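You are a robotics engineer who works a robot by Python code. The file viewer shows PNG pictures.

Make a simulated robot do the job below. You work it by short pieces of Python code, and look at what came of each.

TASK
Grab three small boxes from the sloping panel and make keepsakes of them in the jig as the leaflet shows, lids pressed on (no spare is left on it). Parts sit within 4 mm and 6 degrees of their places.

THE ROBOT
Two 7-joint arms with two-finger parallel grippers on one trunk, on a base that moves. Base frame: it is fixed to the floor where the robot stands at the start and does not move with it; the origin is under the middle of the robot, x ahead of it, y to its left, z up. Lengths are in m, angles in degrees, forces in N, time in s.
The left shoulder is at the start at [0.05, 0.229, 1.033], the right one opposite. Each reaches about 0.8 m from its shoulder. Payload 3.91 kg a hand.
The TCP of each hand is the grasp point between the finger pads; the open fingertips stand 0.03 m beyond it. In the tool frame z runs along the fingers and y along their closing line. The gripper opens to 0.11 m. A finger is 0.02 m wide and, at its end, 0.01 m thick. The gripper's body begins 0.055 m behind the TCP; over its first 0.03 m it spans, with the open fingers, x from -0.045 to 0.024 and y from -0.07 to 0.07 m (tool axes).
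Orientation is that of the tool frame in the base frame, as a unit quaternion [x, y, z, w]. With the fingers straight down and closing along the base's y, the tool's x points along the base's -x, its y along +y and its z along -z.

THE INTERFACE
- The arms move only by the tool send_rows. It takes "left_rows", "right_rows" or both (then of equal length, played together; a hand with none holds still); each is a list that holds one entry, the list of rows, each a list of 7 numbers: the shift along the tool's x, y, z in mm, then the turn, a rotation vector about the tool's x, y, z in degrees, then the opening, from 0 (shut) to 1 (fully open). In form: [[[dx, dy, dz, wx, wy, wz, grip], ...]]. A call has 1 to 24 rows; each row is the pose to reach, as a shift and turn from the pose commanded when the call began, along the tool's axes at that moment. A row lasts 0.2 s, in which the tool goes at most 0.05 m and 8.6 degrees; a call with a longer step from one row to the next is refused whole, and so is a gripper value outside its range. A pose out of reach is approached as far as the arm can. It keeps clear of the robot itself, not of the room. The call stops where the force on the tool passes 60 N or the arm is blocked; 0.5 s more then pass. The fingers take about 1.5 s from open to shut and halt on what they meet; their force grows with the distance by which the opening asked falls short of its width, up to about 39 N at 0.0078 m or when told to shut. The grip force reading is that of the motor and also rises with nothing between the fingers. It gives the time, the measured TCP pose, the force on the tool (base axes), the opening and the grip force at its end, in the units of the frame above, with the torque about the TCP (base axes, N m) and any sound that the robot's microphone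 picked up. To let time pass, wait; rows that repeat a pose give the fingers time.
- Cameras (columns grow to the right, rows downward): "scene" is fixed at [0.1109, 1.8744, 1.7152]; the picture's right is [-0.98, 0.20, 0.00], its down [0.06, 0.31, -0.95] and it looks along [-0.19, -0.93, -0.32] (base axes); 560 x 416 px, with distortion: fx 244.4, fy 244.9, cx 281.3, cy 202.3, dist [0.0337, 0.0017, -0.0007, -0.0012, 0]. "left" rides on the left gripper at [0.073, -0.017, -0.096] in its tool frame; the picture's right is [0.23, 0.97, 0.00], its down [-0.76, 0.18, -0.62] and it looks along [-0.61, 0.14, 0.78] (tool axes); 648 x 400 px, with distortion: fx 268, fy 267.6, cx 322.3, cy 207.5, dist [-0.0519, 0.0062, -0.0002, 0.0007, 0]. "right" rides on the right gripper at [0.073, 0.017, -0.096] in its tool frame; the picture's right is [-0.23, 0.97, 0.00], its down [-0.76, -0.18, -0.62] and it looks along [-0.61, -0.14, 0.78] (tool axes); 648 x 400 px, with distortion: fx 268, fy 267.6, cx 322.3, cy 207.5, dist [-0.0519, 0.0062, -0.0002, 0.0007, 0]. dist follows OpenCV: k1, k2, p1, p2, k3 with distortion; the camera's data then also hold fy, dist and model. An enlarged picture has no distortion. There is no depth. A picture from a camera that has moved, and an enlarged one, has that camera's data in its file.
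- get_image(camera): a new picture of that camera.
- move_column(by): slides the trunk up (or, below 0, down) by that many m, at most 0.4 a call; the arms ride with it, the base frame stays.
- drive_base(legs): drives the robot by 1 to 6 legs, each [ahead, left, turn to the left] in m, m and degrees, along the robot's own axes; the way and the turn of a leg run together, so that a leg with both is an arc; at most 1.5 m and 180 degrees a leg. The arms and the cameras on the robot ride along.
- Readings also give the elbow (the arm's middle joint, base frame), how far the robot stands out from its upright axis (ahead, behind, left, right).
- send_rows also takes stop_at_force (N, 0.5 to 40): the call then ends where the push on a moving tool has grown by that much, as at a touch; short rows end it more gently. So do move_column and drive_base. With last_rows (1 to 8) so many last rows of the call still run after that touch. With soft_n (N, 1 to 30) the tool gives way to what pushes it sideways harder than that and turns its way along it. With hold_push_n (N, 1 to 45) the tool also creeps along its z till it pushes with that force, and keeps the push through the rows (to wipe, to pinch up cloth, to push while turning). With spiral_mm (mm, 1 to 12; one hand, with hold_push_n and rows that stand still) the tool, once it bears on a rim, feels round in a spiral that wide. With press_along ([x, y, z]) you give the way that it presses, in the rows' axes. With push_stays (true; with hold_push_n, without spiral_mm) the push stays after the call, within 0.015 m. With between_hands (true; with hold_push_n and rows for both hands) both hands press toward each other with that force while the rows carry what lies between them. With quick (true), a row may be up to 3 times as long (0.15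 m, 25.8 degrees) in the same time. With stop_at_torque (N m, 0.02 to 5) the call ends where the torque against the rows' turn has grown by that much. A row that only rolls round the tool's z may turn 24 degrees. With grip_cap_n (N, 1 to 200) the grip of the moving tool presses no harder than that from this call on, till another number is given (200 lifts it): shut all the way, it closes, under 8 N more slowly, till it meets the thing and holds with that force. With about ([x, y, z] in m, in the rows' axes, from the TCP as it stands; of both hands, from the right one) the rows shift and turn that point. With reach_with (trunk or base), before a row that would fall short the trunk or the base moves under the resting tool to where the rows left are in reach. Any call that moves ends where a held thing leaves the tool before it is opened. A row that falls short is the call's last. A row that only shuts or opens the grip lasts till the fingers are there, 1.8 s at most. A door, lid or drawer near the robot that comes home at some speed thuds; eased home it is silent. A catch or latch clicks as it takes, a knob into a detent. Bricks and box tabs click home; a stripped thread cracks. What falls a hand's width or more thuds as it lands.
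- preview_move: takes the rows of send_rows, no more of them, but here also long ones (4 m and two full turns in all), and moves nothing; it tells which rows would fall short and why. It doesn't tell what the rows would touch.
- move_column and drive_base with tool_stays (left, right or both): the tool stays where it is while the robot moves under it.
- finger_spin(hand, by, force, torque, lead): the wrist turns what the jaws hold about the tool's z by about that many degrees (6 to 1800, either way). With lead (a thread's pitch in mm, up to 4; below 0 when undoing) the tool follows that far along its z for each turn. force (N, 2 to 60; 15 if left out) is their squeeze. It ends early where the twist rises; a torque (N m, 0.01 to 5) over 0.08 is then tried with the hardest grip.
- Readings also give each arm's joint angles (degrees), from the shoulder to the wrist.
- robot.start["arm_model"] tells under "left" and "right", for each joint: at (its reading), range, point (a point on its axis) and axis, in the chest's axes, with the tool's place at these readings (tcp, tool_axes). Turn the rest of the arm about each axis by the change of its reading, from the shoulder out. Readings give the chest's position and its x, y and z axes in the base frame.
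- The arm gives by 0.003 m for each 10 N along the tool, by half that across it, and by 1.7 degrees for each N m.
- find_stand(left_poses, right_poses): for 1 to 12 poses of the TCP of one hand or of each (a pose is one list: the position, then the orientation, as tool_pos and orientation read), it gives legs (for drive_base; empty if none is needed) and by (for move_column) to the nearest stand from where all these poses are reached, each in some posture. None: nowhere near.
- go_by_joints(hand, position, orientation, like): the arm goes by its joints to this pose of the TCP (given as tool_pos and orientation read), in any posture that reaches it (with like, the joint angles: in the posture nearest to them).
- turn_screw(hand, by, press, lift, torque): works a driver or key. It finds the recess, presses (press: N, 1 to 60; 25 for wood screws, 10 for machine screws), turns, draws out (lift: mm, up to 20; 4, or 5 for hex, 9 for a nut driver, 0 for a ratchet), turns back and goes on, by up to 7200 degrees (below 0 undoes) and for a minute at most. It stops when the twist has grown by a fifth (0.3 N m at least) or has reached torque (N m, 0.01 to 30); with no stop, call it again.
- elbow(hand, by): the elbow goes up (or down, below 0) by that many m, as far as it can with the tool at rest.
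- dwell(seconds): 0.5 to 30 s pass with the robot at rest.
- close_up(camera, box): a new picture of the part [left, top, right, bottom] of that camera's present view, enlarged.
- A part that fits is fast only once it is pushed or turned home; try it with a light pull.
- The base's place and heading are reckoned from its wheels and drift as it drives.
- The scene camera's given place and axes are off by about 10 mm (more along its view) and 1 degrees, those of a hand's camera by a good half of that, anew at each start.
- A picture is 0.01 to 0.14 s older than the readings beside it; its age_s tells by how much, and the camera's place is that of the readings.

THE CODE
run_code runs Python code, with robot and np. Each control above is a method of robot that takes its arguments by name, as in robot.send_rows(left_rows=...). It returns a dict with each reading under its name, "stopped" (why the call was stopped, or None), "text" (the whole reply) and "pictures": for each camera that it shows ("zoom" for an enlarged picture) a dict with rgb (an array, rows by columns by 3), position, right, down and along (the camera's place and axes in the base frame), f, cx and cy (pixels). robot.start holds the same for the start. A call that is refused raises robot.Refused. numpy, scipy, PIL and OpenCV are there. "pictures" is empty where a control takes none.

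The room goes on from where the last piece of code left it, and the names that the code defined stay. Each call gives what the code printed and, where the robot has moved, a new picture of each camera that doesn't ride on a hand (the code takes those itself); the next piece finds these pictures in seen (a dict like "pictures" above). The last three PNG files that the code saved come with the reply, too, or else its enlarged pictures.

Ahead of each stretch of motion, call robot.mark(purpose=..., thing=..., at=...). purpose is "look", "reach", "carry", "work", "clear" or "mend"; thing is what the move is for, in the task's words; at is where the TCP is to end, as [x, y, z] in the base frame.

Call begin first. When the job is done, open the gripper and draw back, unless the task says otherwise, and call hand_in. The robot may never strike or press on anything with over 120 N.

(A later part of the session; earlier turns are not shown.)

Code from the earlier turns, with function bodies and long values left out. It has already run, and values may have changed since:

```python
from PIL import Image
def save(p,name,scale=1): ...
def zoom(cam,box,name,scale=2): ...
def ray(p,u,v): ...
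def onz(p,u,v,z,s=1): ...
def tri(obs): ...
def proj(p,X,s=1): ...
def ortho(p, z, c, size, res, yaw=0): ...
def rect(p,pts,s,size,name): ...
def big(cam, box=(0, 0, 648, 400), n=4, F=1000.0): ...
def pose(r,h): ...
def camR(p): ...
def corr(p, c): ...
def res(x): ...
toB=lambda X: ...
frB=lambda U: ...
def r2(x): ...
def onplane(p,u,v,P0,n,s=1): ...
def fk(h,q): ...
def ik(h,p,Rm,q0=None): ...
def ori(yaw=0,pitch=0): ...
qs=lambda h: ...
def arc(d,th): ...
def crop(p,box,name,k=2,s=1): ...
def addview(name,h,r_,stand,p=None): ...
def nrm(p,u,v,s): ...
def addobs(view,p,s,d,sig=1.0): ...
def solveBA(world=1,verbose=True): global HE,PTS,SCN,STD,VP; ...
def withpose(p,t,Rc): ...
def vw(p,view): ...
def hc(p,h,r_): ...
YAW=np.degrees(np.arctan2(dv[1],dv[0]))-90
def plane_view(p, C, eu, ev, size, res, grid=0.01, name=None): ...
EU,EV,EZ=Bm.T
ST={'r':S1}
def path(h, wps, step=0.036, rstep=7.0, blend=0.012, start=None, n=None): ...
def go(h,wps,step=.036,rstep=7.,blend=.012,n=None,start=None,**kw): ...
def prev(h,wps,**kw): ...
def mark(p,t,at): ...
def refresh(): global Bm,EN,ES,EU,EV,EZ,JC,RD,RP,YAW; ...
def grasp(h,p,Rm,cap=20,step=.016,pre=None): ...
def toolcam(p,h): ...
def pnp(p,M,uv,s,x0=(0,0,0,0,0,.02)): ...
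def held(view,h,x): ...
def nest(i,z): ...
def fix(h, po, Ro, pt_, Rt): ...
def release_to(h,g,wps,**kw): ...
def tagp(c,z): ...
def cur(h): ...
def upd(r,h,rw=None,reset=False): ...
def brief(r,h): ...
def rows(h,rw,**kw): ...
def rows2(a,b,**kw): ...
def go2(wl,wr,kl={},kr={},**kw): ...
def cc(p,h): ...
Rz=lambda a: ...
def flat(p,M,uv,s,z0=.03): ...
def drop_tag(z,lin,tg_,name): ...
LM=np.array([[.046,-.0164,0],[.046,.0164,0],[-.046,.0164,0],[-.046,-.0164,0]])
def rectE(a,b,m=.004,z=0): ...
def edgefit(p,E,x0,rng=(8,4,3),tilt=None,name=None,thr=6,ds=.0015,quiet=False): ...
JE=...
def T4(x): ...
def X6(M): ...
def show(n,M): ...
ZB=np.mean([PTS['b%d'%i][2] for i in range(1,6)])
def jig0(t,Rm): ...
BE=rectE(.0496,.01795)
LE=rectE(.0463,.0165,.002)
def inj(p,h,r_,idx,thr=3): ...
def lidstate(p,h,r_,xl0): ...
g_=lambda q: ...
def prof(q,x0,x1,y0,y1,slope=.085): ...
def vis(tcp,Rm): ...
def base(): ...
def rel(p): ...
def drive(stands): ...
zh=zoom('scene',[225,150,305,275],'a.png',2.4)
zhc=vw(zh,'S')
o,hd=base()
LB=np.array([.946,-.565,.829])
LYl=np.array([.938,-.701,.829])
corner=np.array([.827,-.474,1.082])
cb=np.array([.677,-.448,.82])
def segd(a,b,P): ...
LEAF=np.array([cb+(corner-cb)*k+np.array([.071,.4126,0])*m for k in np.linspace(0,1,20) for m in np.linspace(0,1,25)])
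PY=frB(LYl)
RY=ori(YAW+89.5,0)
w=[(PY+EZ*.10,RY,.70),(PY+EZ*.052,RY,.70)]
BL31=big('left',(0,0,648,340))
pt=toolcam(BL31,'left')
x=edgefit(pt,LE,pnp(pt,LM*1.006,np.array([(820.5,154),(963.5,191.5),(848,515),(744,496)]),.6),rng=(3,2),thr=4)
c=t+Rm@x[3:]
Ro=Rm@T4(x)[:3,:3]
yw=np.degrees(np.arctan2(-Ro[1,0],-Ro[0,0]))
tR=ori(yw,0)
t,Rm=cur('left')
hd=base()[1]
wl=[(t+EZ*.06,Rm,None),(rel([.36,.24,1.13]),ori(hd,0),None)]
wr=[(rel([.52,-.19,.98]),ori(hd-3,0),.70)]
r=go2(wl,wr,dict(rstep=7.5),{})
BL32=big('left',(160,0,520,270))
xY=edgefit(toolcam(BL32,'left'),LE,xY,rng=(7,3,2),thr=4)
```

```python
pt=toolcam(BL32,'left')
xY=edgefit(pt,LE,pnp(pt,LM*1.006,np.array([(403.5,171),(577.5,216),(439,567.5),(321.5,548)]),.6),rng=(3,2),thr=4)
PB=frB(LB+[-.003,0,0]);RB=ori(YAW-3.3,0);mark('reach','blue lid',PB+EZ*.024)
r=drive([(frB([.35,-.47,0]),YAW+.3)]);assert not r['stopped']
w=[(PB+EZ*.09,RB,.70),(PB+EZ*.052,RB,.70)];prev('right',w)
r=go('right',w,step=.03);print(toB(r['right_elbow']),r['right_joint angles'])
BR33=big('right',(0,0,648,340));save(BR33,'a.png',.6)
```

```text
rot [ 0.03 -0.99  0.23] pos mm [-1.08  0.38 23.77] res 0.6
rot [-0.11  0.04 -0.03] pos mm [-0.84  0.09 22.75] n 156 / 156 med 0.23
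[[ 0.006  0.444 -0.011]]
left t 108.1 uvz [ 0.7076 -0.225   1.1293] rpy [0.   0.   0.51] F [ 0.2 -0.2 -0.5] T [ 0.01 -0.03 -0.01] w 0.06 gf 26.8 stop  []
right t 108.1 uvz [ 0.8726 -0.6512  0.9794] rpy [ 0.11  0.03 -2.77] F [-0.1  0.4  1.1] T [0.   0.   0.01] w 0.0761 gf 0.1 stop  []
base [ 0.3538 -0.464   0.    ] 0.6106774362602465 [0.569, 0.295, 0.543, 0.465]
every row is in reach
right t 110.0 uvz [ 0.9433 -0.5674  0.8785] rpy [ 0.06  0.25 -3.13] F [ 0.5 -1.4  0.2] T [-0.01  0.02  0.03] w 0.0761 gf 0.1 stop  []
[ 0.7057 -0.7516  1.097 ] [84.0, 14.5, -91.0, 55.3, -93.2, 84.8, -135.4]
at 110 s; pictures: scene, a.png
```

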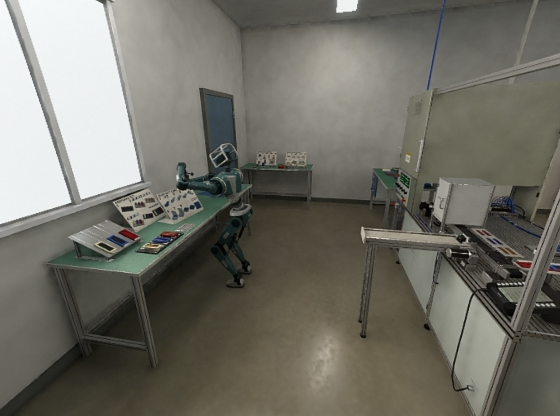

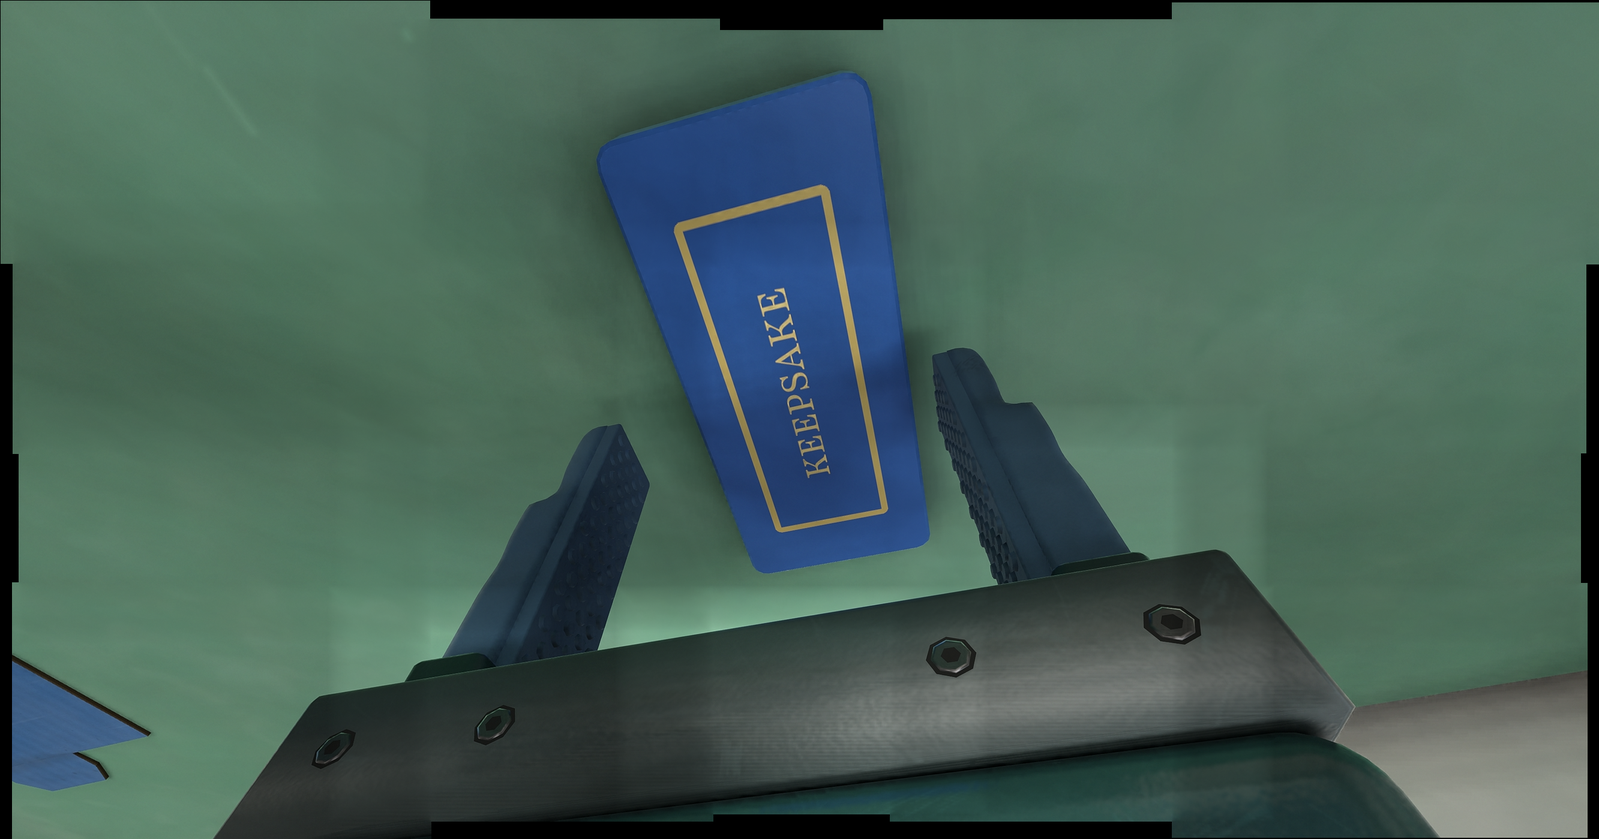

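```python
pt=toolcam(BR33,'right')
x=edgefit(pt,LE,pnp(pt,LM*1.006,np.array([(683.5,232),(821.5,195),(882,509.5),(781.5,527.5)]),.6),rng=(3,2),thr=4)
assert abs(x[3])<.008 and abs(x[4])<.008 and .045<x[5]<.06
t,Rm=cur('right');c=t+Rm@x[3:];Ro=Rm@T4(x)[:3,:3];yw=np.degrees(np.arctan2(-Ro[1,0],-Ro[0,0]));tR=ori(yw,0);print(toB(c),yw-YAW)
r=grasp('right',c+EZ*.024,tR,cap=30,step=.014,pre=[(c+EZ*.04,tR,None)])
assert .057<r['right_grip_width']<.063
t,Rm=cur('right');hd=base()[1];mark('carry','blue lid',rel([.36,-.16,1.13]))
wr=[(t+EZ*.07-EV*.025,Rm,None),(rel([.36,-.16,1.13]),ori(hd,0),None)];prev('right',wr)
r=go('right',wr);print(toB(r['right_elbow']),r['stands out'])
BR34=big('right',(0,0,648,340));save(BR34,'a.png',.5)
z1=zoom('scene',[140,140,260,240],'b.png',2.2)
```

```text
rot [-0.37 -0.47  0.03] pos mm [-2.35  4.23 50.5 ] res 0.3
rot [ 0.04 -0.29  0.07] pos mm [-2.24  4.03 50.62] n 156 / 156 med 0.2
[ 0.9455 -0.5623  0.8291] -3.2809622382921866
right t 112.2 uvz [ 0.9447 -0.5642  0.8545] rpy [ 0.08 -0.33 -3.24] F [ 0.7 -0.3 -0.3] T [ 0.   -0.03  0.02] w 0.0604 gf 27.1 stop  []
every row is in reach
right t 115.3 uvz [ 0.7156 -0.6194  1.1314] rpy [-0.34 -0.07  0.38] F [ 0.   0.  -1.5] T [ 0.02  0.01 -0.01] w 0.0603 gf 26.3 stop  []
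[ 0.6201 -0.8898  1.2366] [0.409, 0.295, 0.543, 0.487]
at 115 s; pictures: scene, a.png, b.png
```

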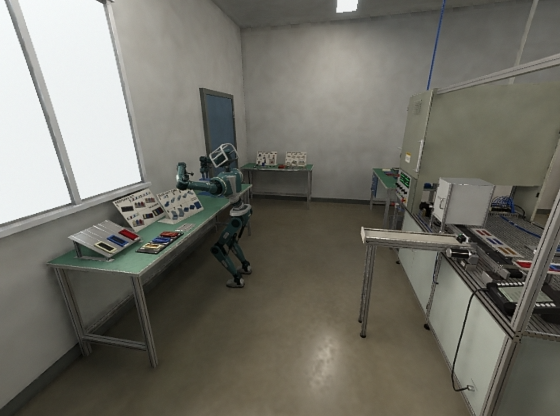

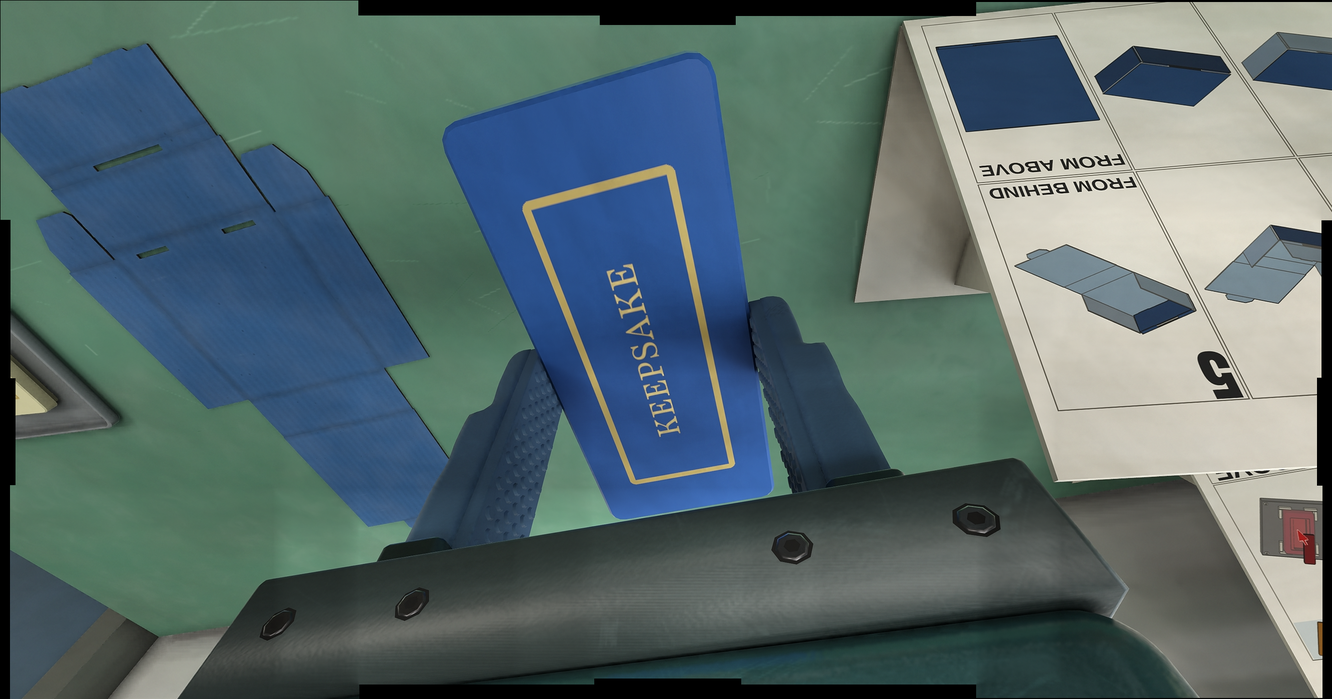

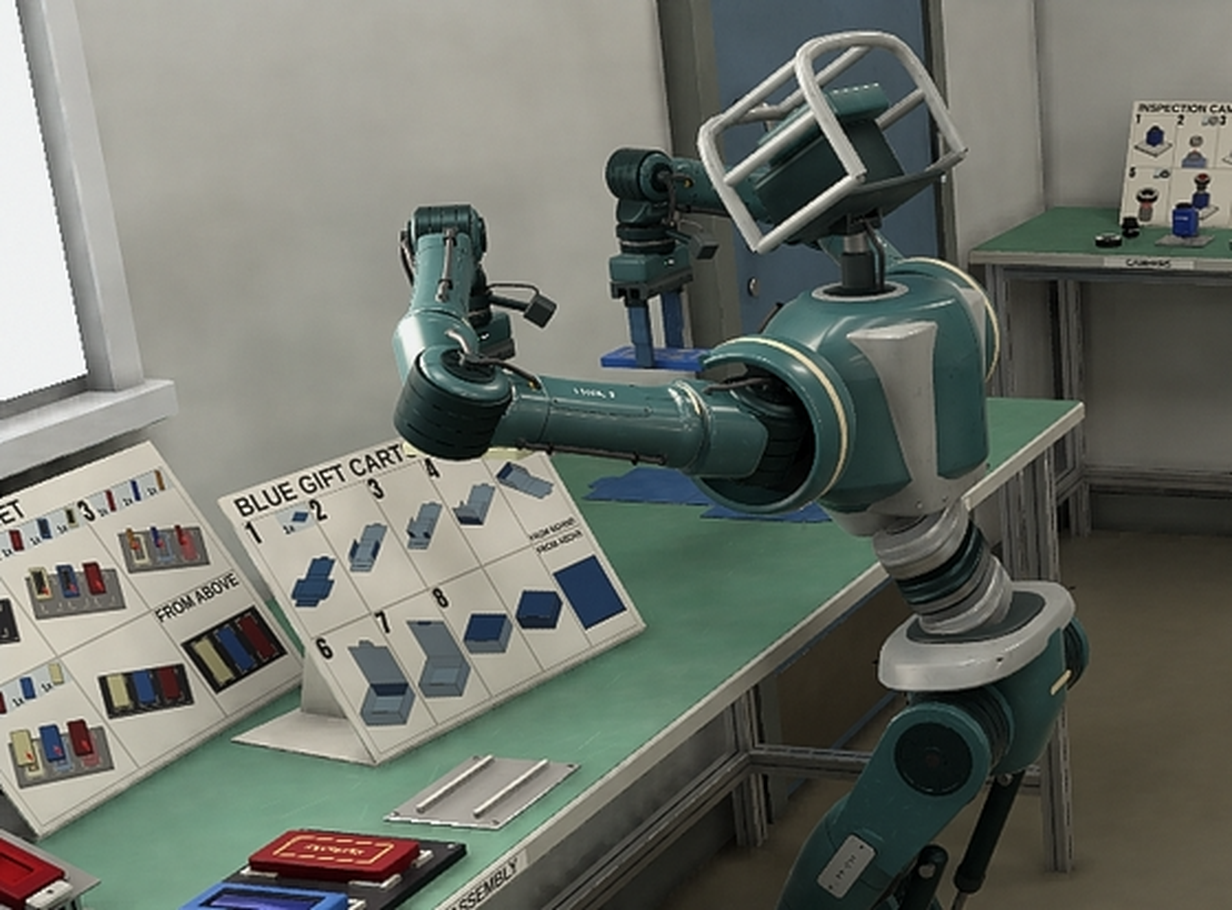

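```python
pt=toolcam(BR34,'right')
xB=edgefit(pt,LE,pnp(pt,LM*1.006,np.array([(532.5,210.5),(666,175),(729,463),(635.5,479.5)]),.5),rng=(3,2),thr=4)
mark('carry','yellow and blue lids',nest(1,.87))
r=drive([(frB([.27,.26,0]),YAW+.2)]);assert not r['stopped'];S35=r
BL35=big('left',(0,0,648,200));BR35=big('right',(0,0,648,200))
ims=[np.array(plane_view(cc(p,h),nest(0,ZB),EU,EV,(.36,.2),.0003)) for p,h in((BL35,'left'),(BR35,'right'))]
Image.fromarray(np.vstack(ims)).save('a.png')
```

```text
rot [ 0.07 -0.42 -0.05] pos mm [ 0.81 -0.28 26.46] res 0.3
rot [0.13 0.16 0.05] pos mm [ 1.25 -0.18 25.34] n 156 / 156 med 0.21
[[-0.079  0.724 -0.411]]
left t 121.9 uvz [0.6258 0.4986 1.1285] rpy [0.11 0.02 0.63] F [-0.4  0.7  0.1] T [-0.    0.01  0.05] w 0.06 gf 26.5 stop  []
right t 121.9 uvz [0.6349 0.1058 1.1313] rpy [-0.25  0.07  0.51] F [2.  1.2 0.3] T [-0.02  0.02  0.  ] w 0.0603 gf 26.9 stop  []
base [0.2686 0.2578 0.    ] 0.3106774362602458 [0.409, 0.295, 0.544, 0.487]
at 122 s; pictures: scene, a.png
```

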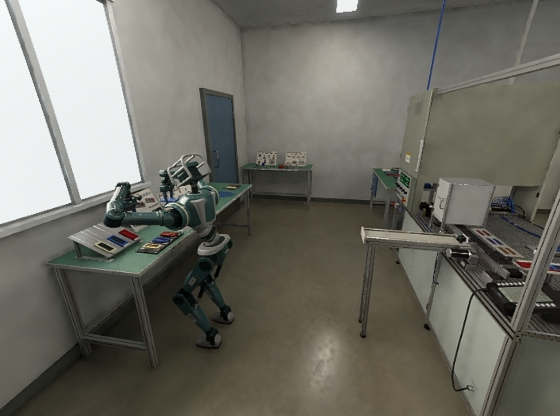

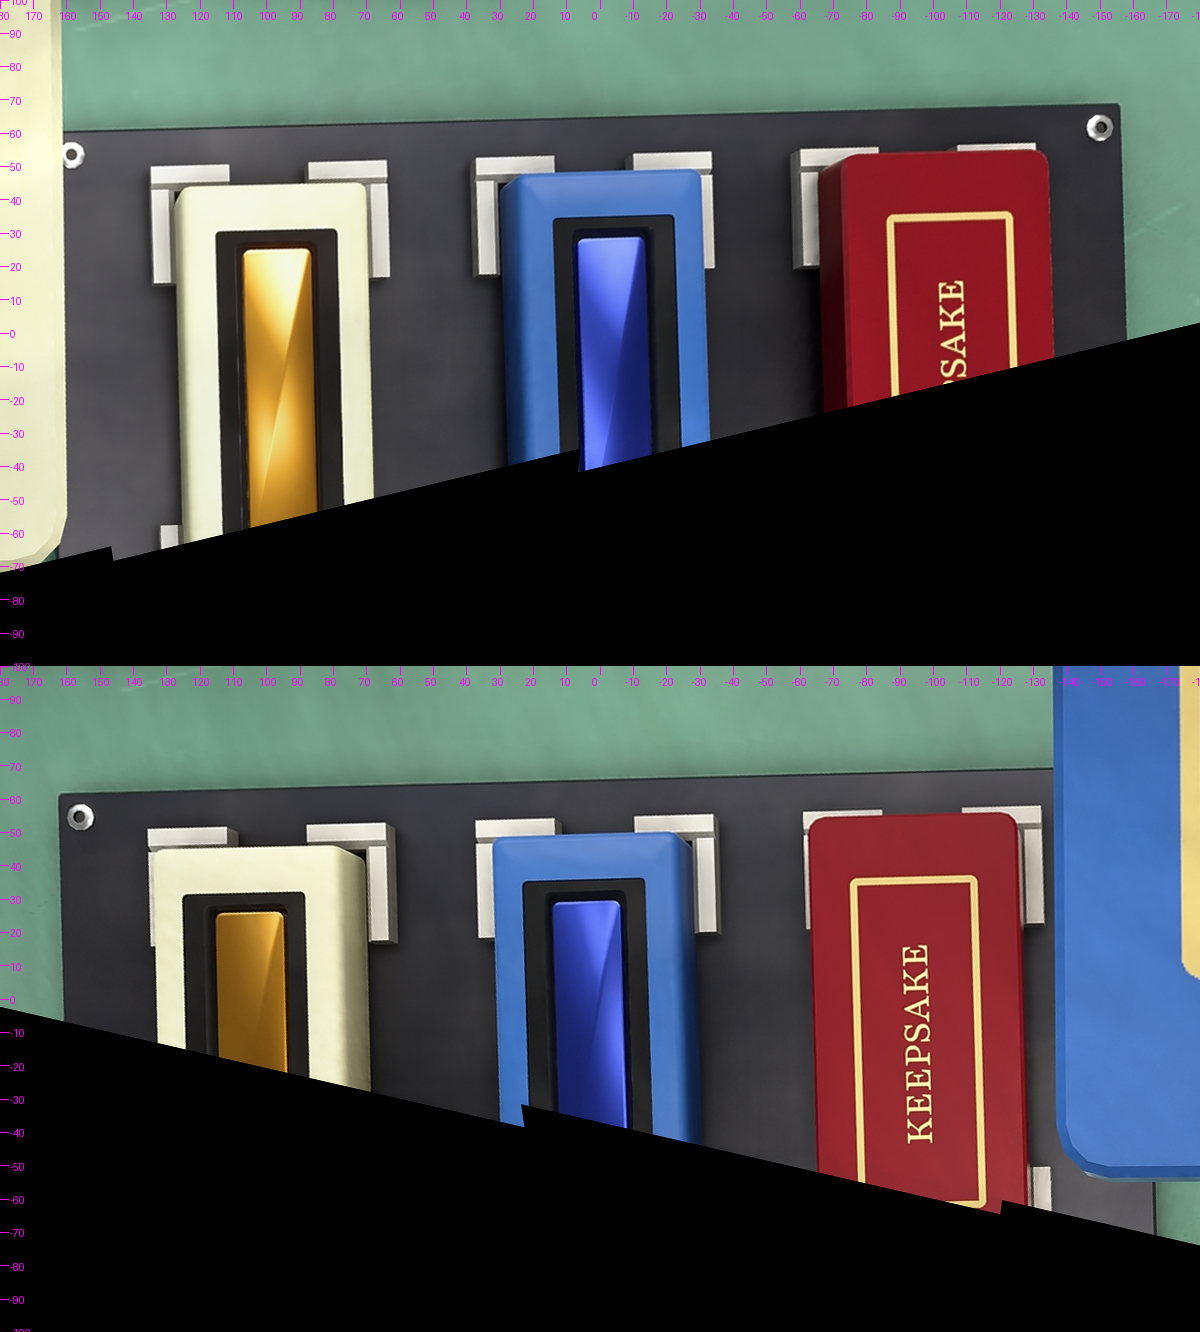

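```python
Cj=nest(0,ZB)-EU*.018;YAW+=1.47;Bm=Rz(YAW);EU,EV,EZ=Bm.T;RD=ori(YAW,0);JC=toB(Cj)
def nest(i,z): return frB([JC[0],JC[1]+.0982*i,z])
BOXJ={1:np.array([0,0,np.radians(.18),.0006,.0987,-.0102]),0:np.array([0,0,np.radians(-.2),-.00083,-.0007,-.0101])}
def over(i,xl,hgt):
    J=np.eye(4);J[:3,:3]=RD;J[:3,3]=nest(0,ZB);M=J@T4(BOXJ[i])@T4(np.r_[0,0,0,0,0,-hgt])@np.linalg.inv(T4(xl));return M[:3,3],M[:3,:3]
tp,tR=over(1,xY,.027);mark('carry','yellow lid',tp-EZ*.025)
r=go('left',[(tp+EZ*.04,tR,None),(tp,tR,None)],step=.032);S36=r
BL36=big('left',(0,0,648,340));pt=toolcam(BL36,'left')
x0=jig0(*cur('left'));show('by pose',T4(x0))
xj=edgefit(pt,JE,x0,rng=(14,6,3,2),tilt=x0[:2]);xjf=edgefit(pt,JE,xj,rng=(3,2),name='a.png');xY=edgefit(pt,LE,xY,rng=(3,2),thr=4)
im=Image.open('a.png');im.resize((1599,839),Image.LANCZOS).save('a.png')
show('box in tool',T4(xj)@T4(BOXJ[1]));show('box in tool (free tilt)',T4(xjf)@T4(BOXJ[1]))
xb=edgefit(pt,BE,X6(T4(xj)@T4(BOXJ[0])),rng=(5,3,2),tilt=xj[:2]);show('blue in jig',np.linalg.inv(T4(xj))@T4(xb))
z1=zoom('scene',[130,230,170,260],'b.png',2)
```

```text
left t 124.2 uvz [0.6211 0.3734 0.8961] rpy [-0.23 -0.04 -0.51] F [ 0.2 -0.2  0.6] T [-0.03 -0.01  0.01] w 0.06 gf 26.2 stop  []
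by pose rot [-0.17  0.04 -0.36] mm [ -0.75 -98.31  61.21]
rot [-0.17  0.04 -0.45] pos mm [ -2.52 -98.6   62.98] n 118 / 348 med 0.28
rot [-0.33  0.14 -0.41] pos mm [ -2.47 -98.58  62.79] n 120 / 348 med 0.39
rot [-0.06  0.11 -0.05] pos mm [-0.85  0.08 22.7 ] n 156 / 156 med 0.24
box in tool rot [-0.17  0.04 -0.27] mm [-1.16  0.06 52.49]
box in tool (free tilt) rot [-0.33  0.14 -0.23] mm [-1.19  0.05 52.02]
rot [-0.17  0.04 -0.69] pos mm [ -3.42 -99.39  52.95] n 156 / 156 med 0.25
blue in jig rot [ 0.    0.   -0.25] mm [ -0.88  -0.77 -10.04]
at 124 s; pictures: scene, a.png, b.png
```

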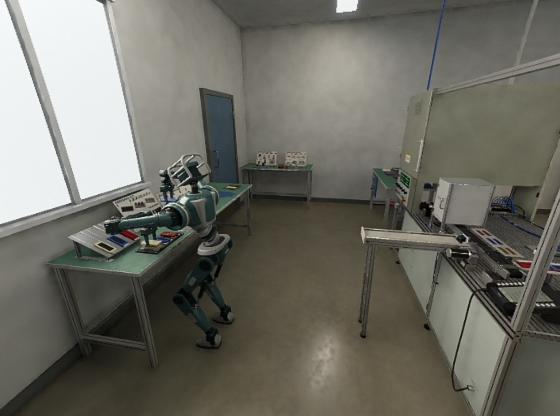

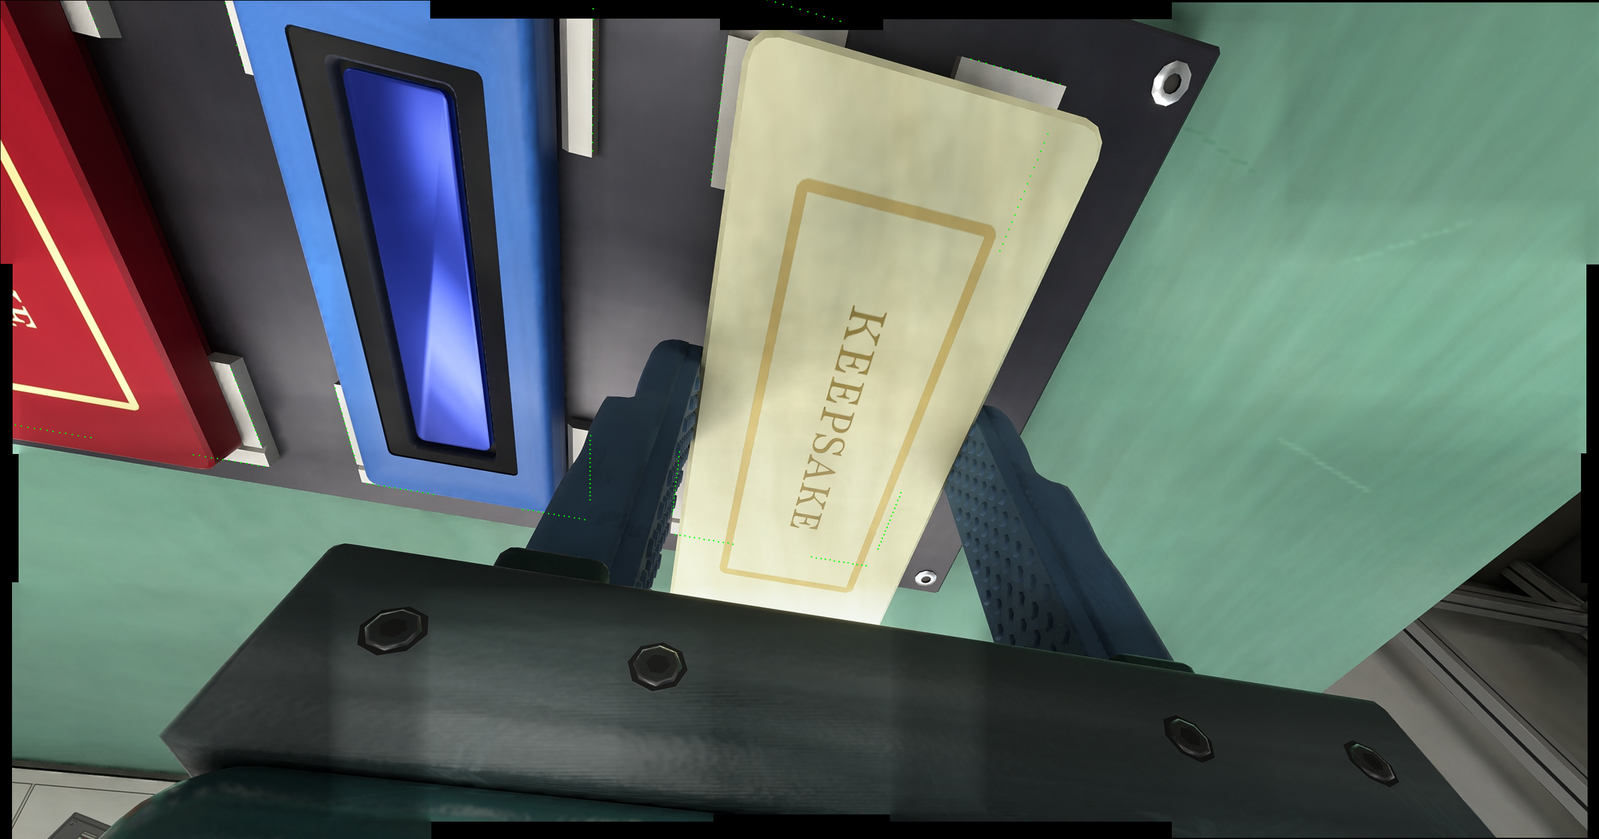

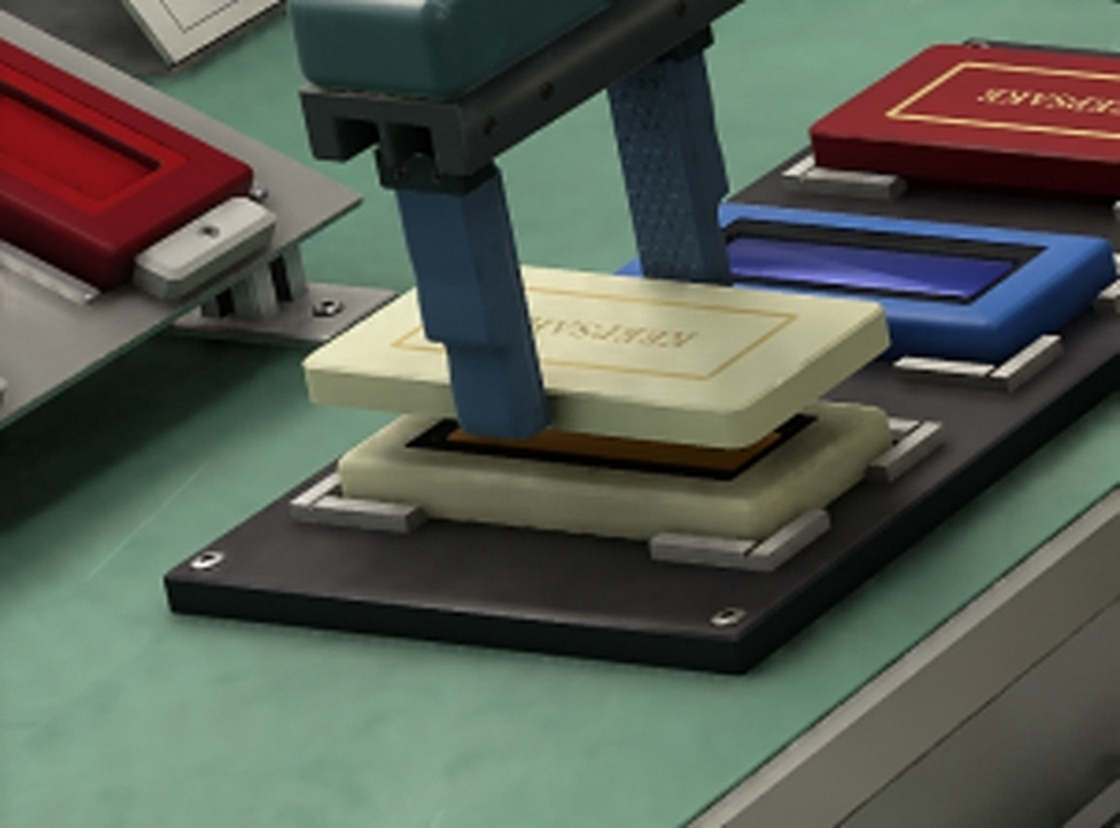

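```python
t,Rm=cur('left');mark('work','yellow lid',t-EZ*.0273)
rw=[[-.3*k,0,dz,-.15*k,0,-.2*k,0] for dz,k in[(5,.5),(10,1),(15,1),(18.5,1),(21.5,1),(24.5,1),(27,1),(29.5,1)]]
r=rows('left',rw,stop_at_force=8)
p=big('left',(88,0,548,270));xY=lidstate(p,'left',r,xY)
za=zoom('scene',[138,240,162,256],'a.png',2)
```

```text
left t 126.0 uvz [0.6194 0.3729 0.8699] rpy [-0.2  -0.16  0.08] F [-1.2  1.1  6.6] T [ 0.05  0.06 -0.03] w 0.06 gf 26.5 stop  ['heard: snap']
rot [-0.2   0.16 -0.33] pos mm [ -1.46 -98.56  34.77] n 120 / 348 med 0.43
rot [-0.11  0.06 -0.04] pos mm [-0.88  0.08 22.76] n 156 / 156 med 0.23
lid in jig rot [ 0.1  -0.1   0.29] mm [  0.05  98.68 -11.65]
at 126 s; pictures: scene, a.png
```

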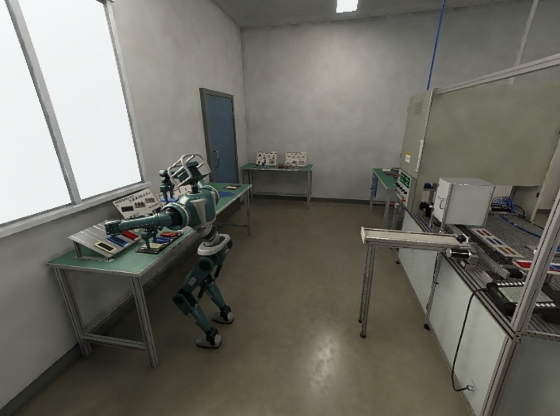

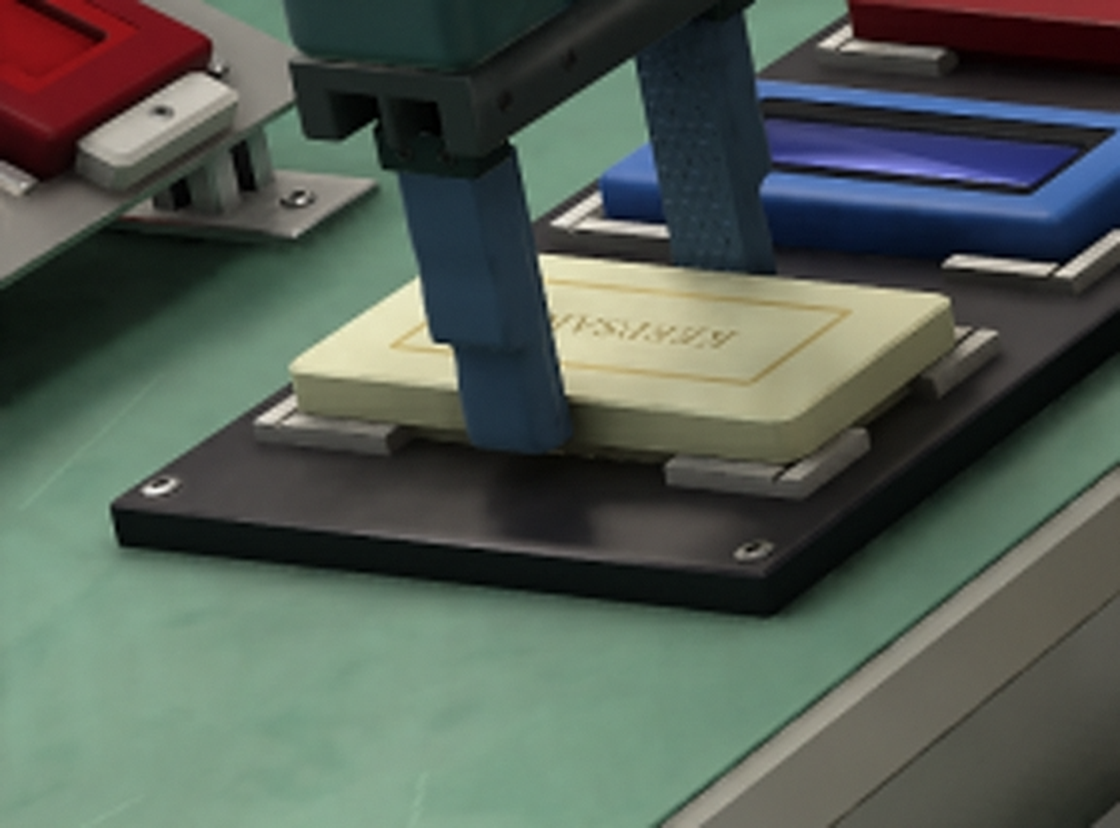

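```python
r=rows('left',[[0,0,2.5,0,0,0,0],[0,0,4.2,0,0,0,0]],stop_at_force=18)
za=zoom('scene',[138,240,162,256],'a.png',2)
up=8.7 if not r['stopped'] else 3.5
r=rows('left',[[0,0,-up*.55,0,0,0,0],[0,0,-up,0,0,0,0]])
p=big('left',(88,0,548,270));xY=lidstate(p,'left',r,xY)
zb=zoom('scene',[138,240,162,256],'a.png',2)
Image.fromarray(np.vstack([g_(za)[165:260,120:510],g_(zb)[165:260,120:510]])).resize((1560,760),Image.LANCZOS).save('a.png')
```

```text
left t 126.8 uvz [0.6194 0.3729 0.8697] rpy [-0.32 -0.18  0.21] F [-1.4  1.5 19.7] T [0.07 0.04 0.  ] w 0.0601 gf 26.7 stop  []
left t 127.4 uvz [0.6195 0.3731 0.8699] rpy [-0.45 -0.09  0.21] F [-0.1 -2.  -0.8] T [-0.06 -0.06  0.  ] w 0.06 gf 26.3 stop  []
rot [-0.45  0.09  0.11] pos mm [ -1.41 -98.26  35.25] n 93 / 348 med 0.38
rot [-0.18  0.29 -0.05] pos mm [-0.87  0.06 22.62] n 156 / 156 med 0.23
lid in jig rot [ 0.27  0.21 -0.16] mm [  0.74  98.41 -11.86]
at 127 s; pictures: scene, a.png
```

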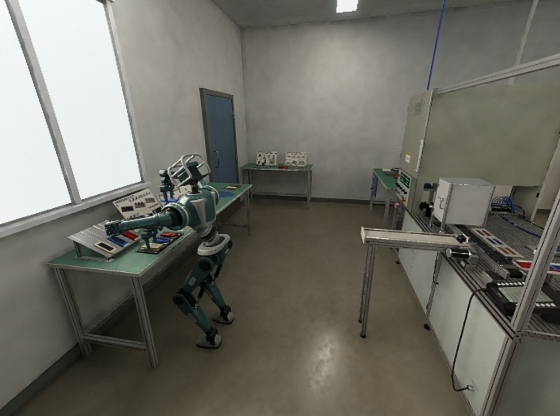

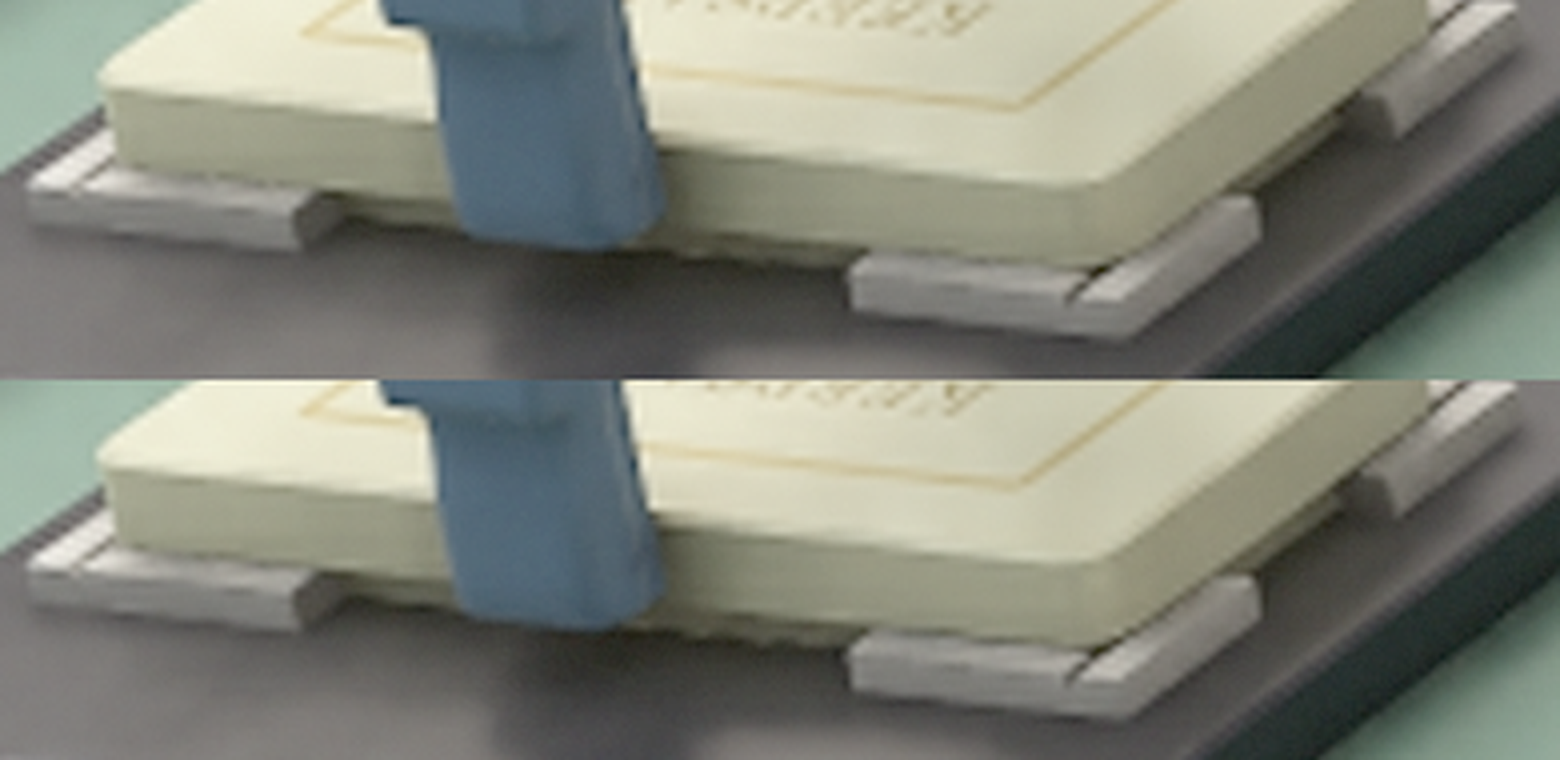

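```python
r=rows('left',[[0,-.2,-3,0,0,0,0]])
p=big('left',(88,0,548,270));xY=lidstate(p,'left',r,xY)
zb=zoom('scene',[138,240,162,256],'a.png',2)
Image.fromarray(np.vstack([g_(za)[165:260,120:510],g_(zb)[165:260,120:510]])).resize((1560,760),Image.LANCZOS).save('a.png')
```

```text
left t 128.1 uvz [0.6188 0.3727 0.8726] rpy [-0.23 -0.04  0.19] F [-0.1  0.4 -0.5] T [0.02 0.01 0.  ] w 0.06 gf 26.5 stop  []
rot [-0.23  0.04  0.14] pos mm [ -0.45 -97.44  36.46] n 70 / 348 med 0.38
rot [-0.05  0.32 -0.05] pos mm [-0.87  0.06 22.59] n 156 / 156 med 0.23
lid in jig rot [ 0.17  0.27 -0.19] mm [ -0.17  97.56 -13.48]
at 128 s; pictures: scene, a.png
```

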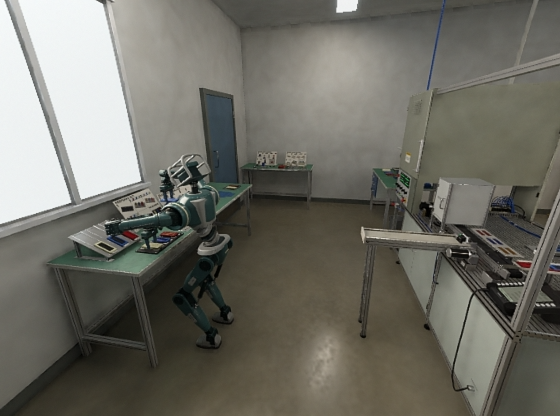

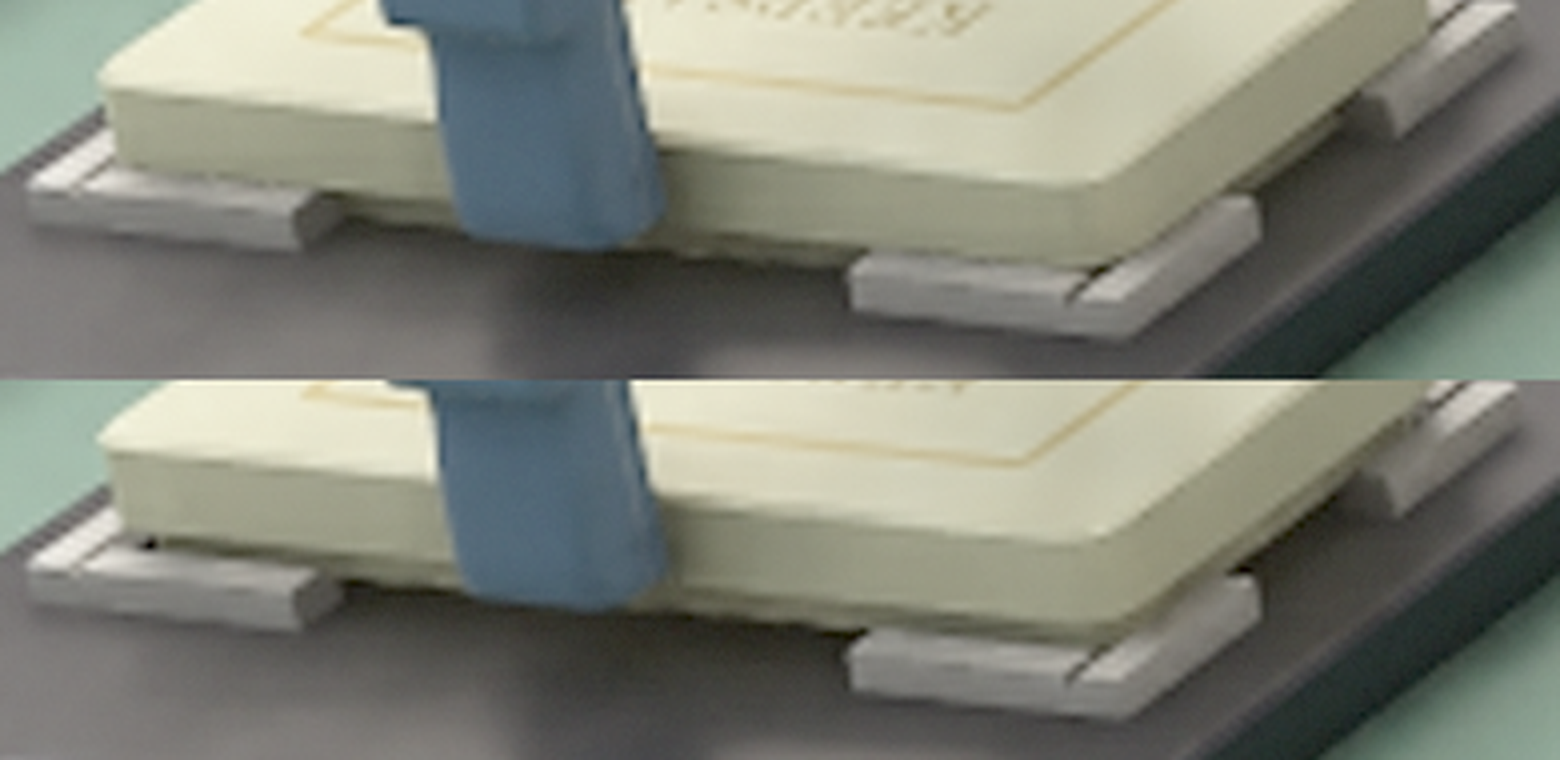

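```python
r=rows('left',[[0,0,1.8,0,0,0,0],[0,0,3.3,0,0,0,0]],stop_at_force=6);upd(r,'left',reset=True)
park=nest(1,.99)+EV*.19;mark('clear','yellow lid',park);r=rows('left',[[0,0,0,0,0,0,.72]])
t,Rm=cur('left');tp,tR=over(0,xB,.026);tp=tp+EU*.001;mark('carry','blue lid',tp-EZ*.024)
r=go2([(t+EZ*.05,Rm,None),(park,RD,.8)],[(tp+EZ*.04,tR,None),(tp,tR,None)],dict(step=.032),dict(step=.032));S38=r
BR38=big('right',(0,0,648,340));pt=toolcam(BR38,'right')
x0=jig0(*cur('right'));show('by pose',T4(x0))
xj=edgefit(pt,JE,x0,rng=(12,6,3,2),tilt=x0[:2],name='a.png');xB=edgefit(pt,LE,xB,rng=(3,2),thr=4)
im=Image.open('a.png');im.resize((1599,839),Image.LANCZOS).save('a.png')
show('box in tool',T4(xj)@T4(BOXJ[0]))
z1=zoom('scene',[138,226,178,256],'b.png',2)
```

```text
left t 129.0 uvz [0.6197 0.3737 0.8699] rpy [-0.23 -0.04  0.19] F [ 0.4 -0.3  0. ] T [-0.01  0.02  0.01] w 0.06 gf 26.5 stop  []
left t 129.5 uvz [0.6195 0.3737 0.8698] rpy [-0.23 -0.04  0.19] F [0.1 0.6 0.5] T [-0.01 -0.06 -0.01] w 0.0791 gf 0.1 stop  []
left t 132.2 uvz [0.6209 0.5615 0.9922] rpy [ 0.22  0.04 -0.37] F [0.2 0.3 0.4] T [-0.03 -0.    0.01] w 0.0881 gf 0.1 stop  []
right t 132.2 uvz [0.623  0.2735 0.8949] rpy [ 0.23  0.04 -0.04] F [-0.8  0.1  0.9] T [-0.02 -0.02 -0.01] w 0.0603 gf 26.4 stop  []
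by pose rot [0.17 0.08 0.14] mm [ 3.11  0.76 61.14]
rot [0.17 0.08 0.02] pos mm [ 1.81 -0.1  60.58] n 110 / 348 med 0.23
rot [0.16 0.13 0.06] pos mm [ 1.24 -0.18 25.31] n 156 / 156 med 0.22
box in tool rot [ 0.17  0.08 -0.18] mm [ 0.97 -0.77 50.48]
at 132 s; pictures: scene, a.png, b.png
```

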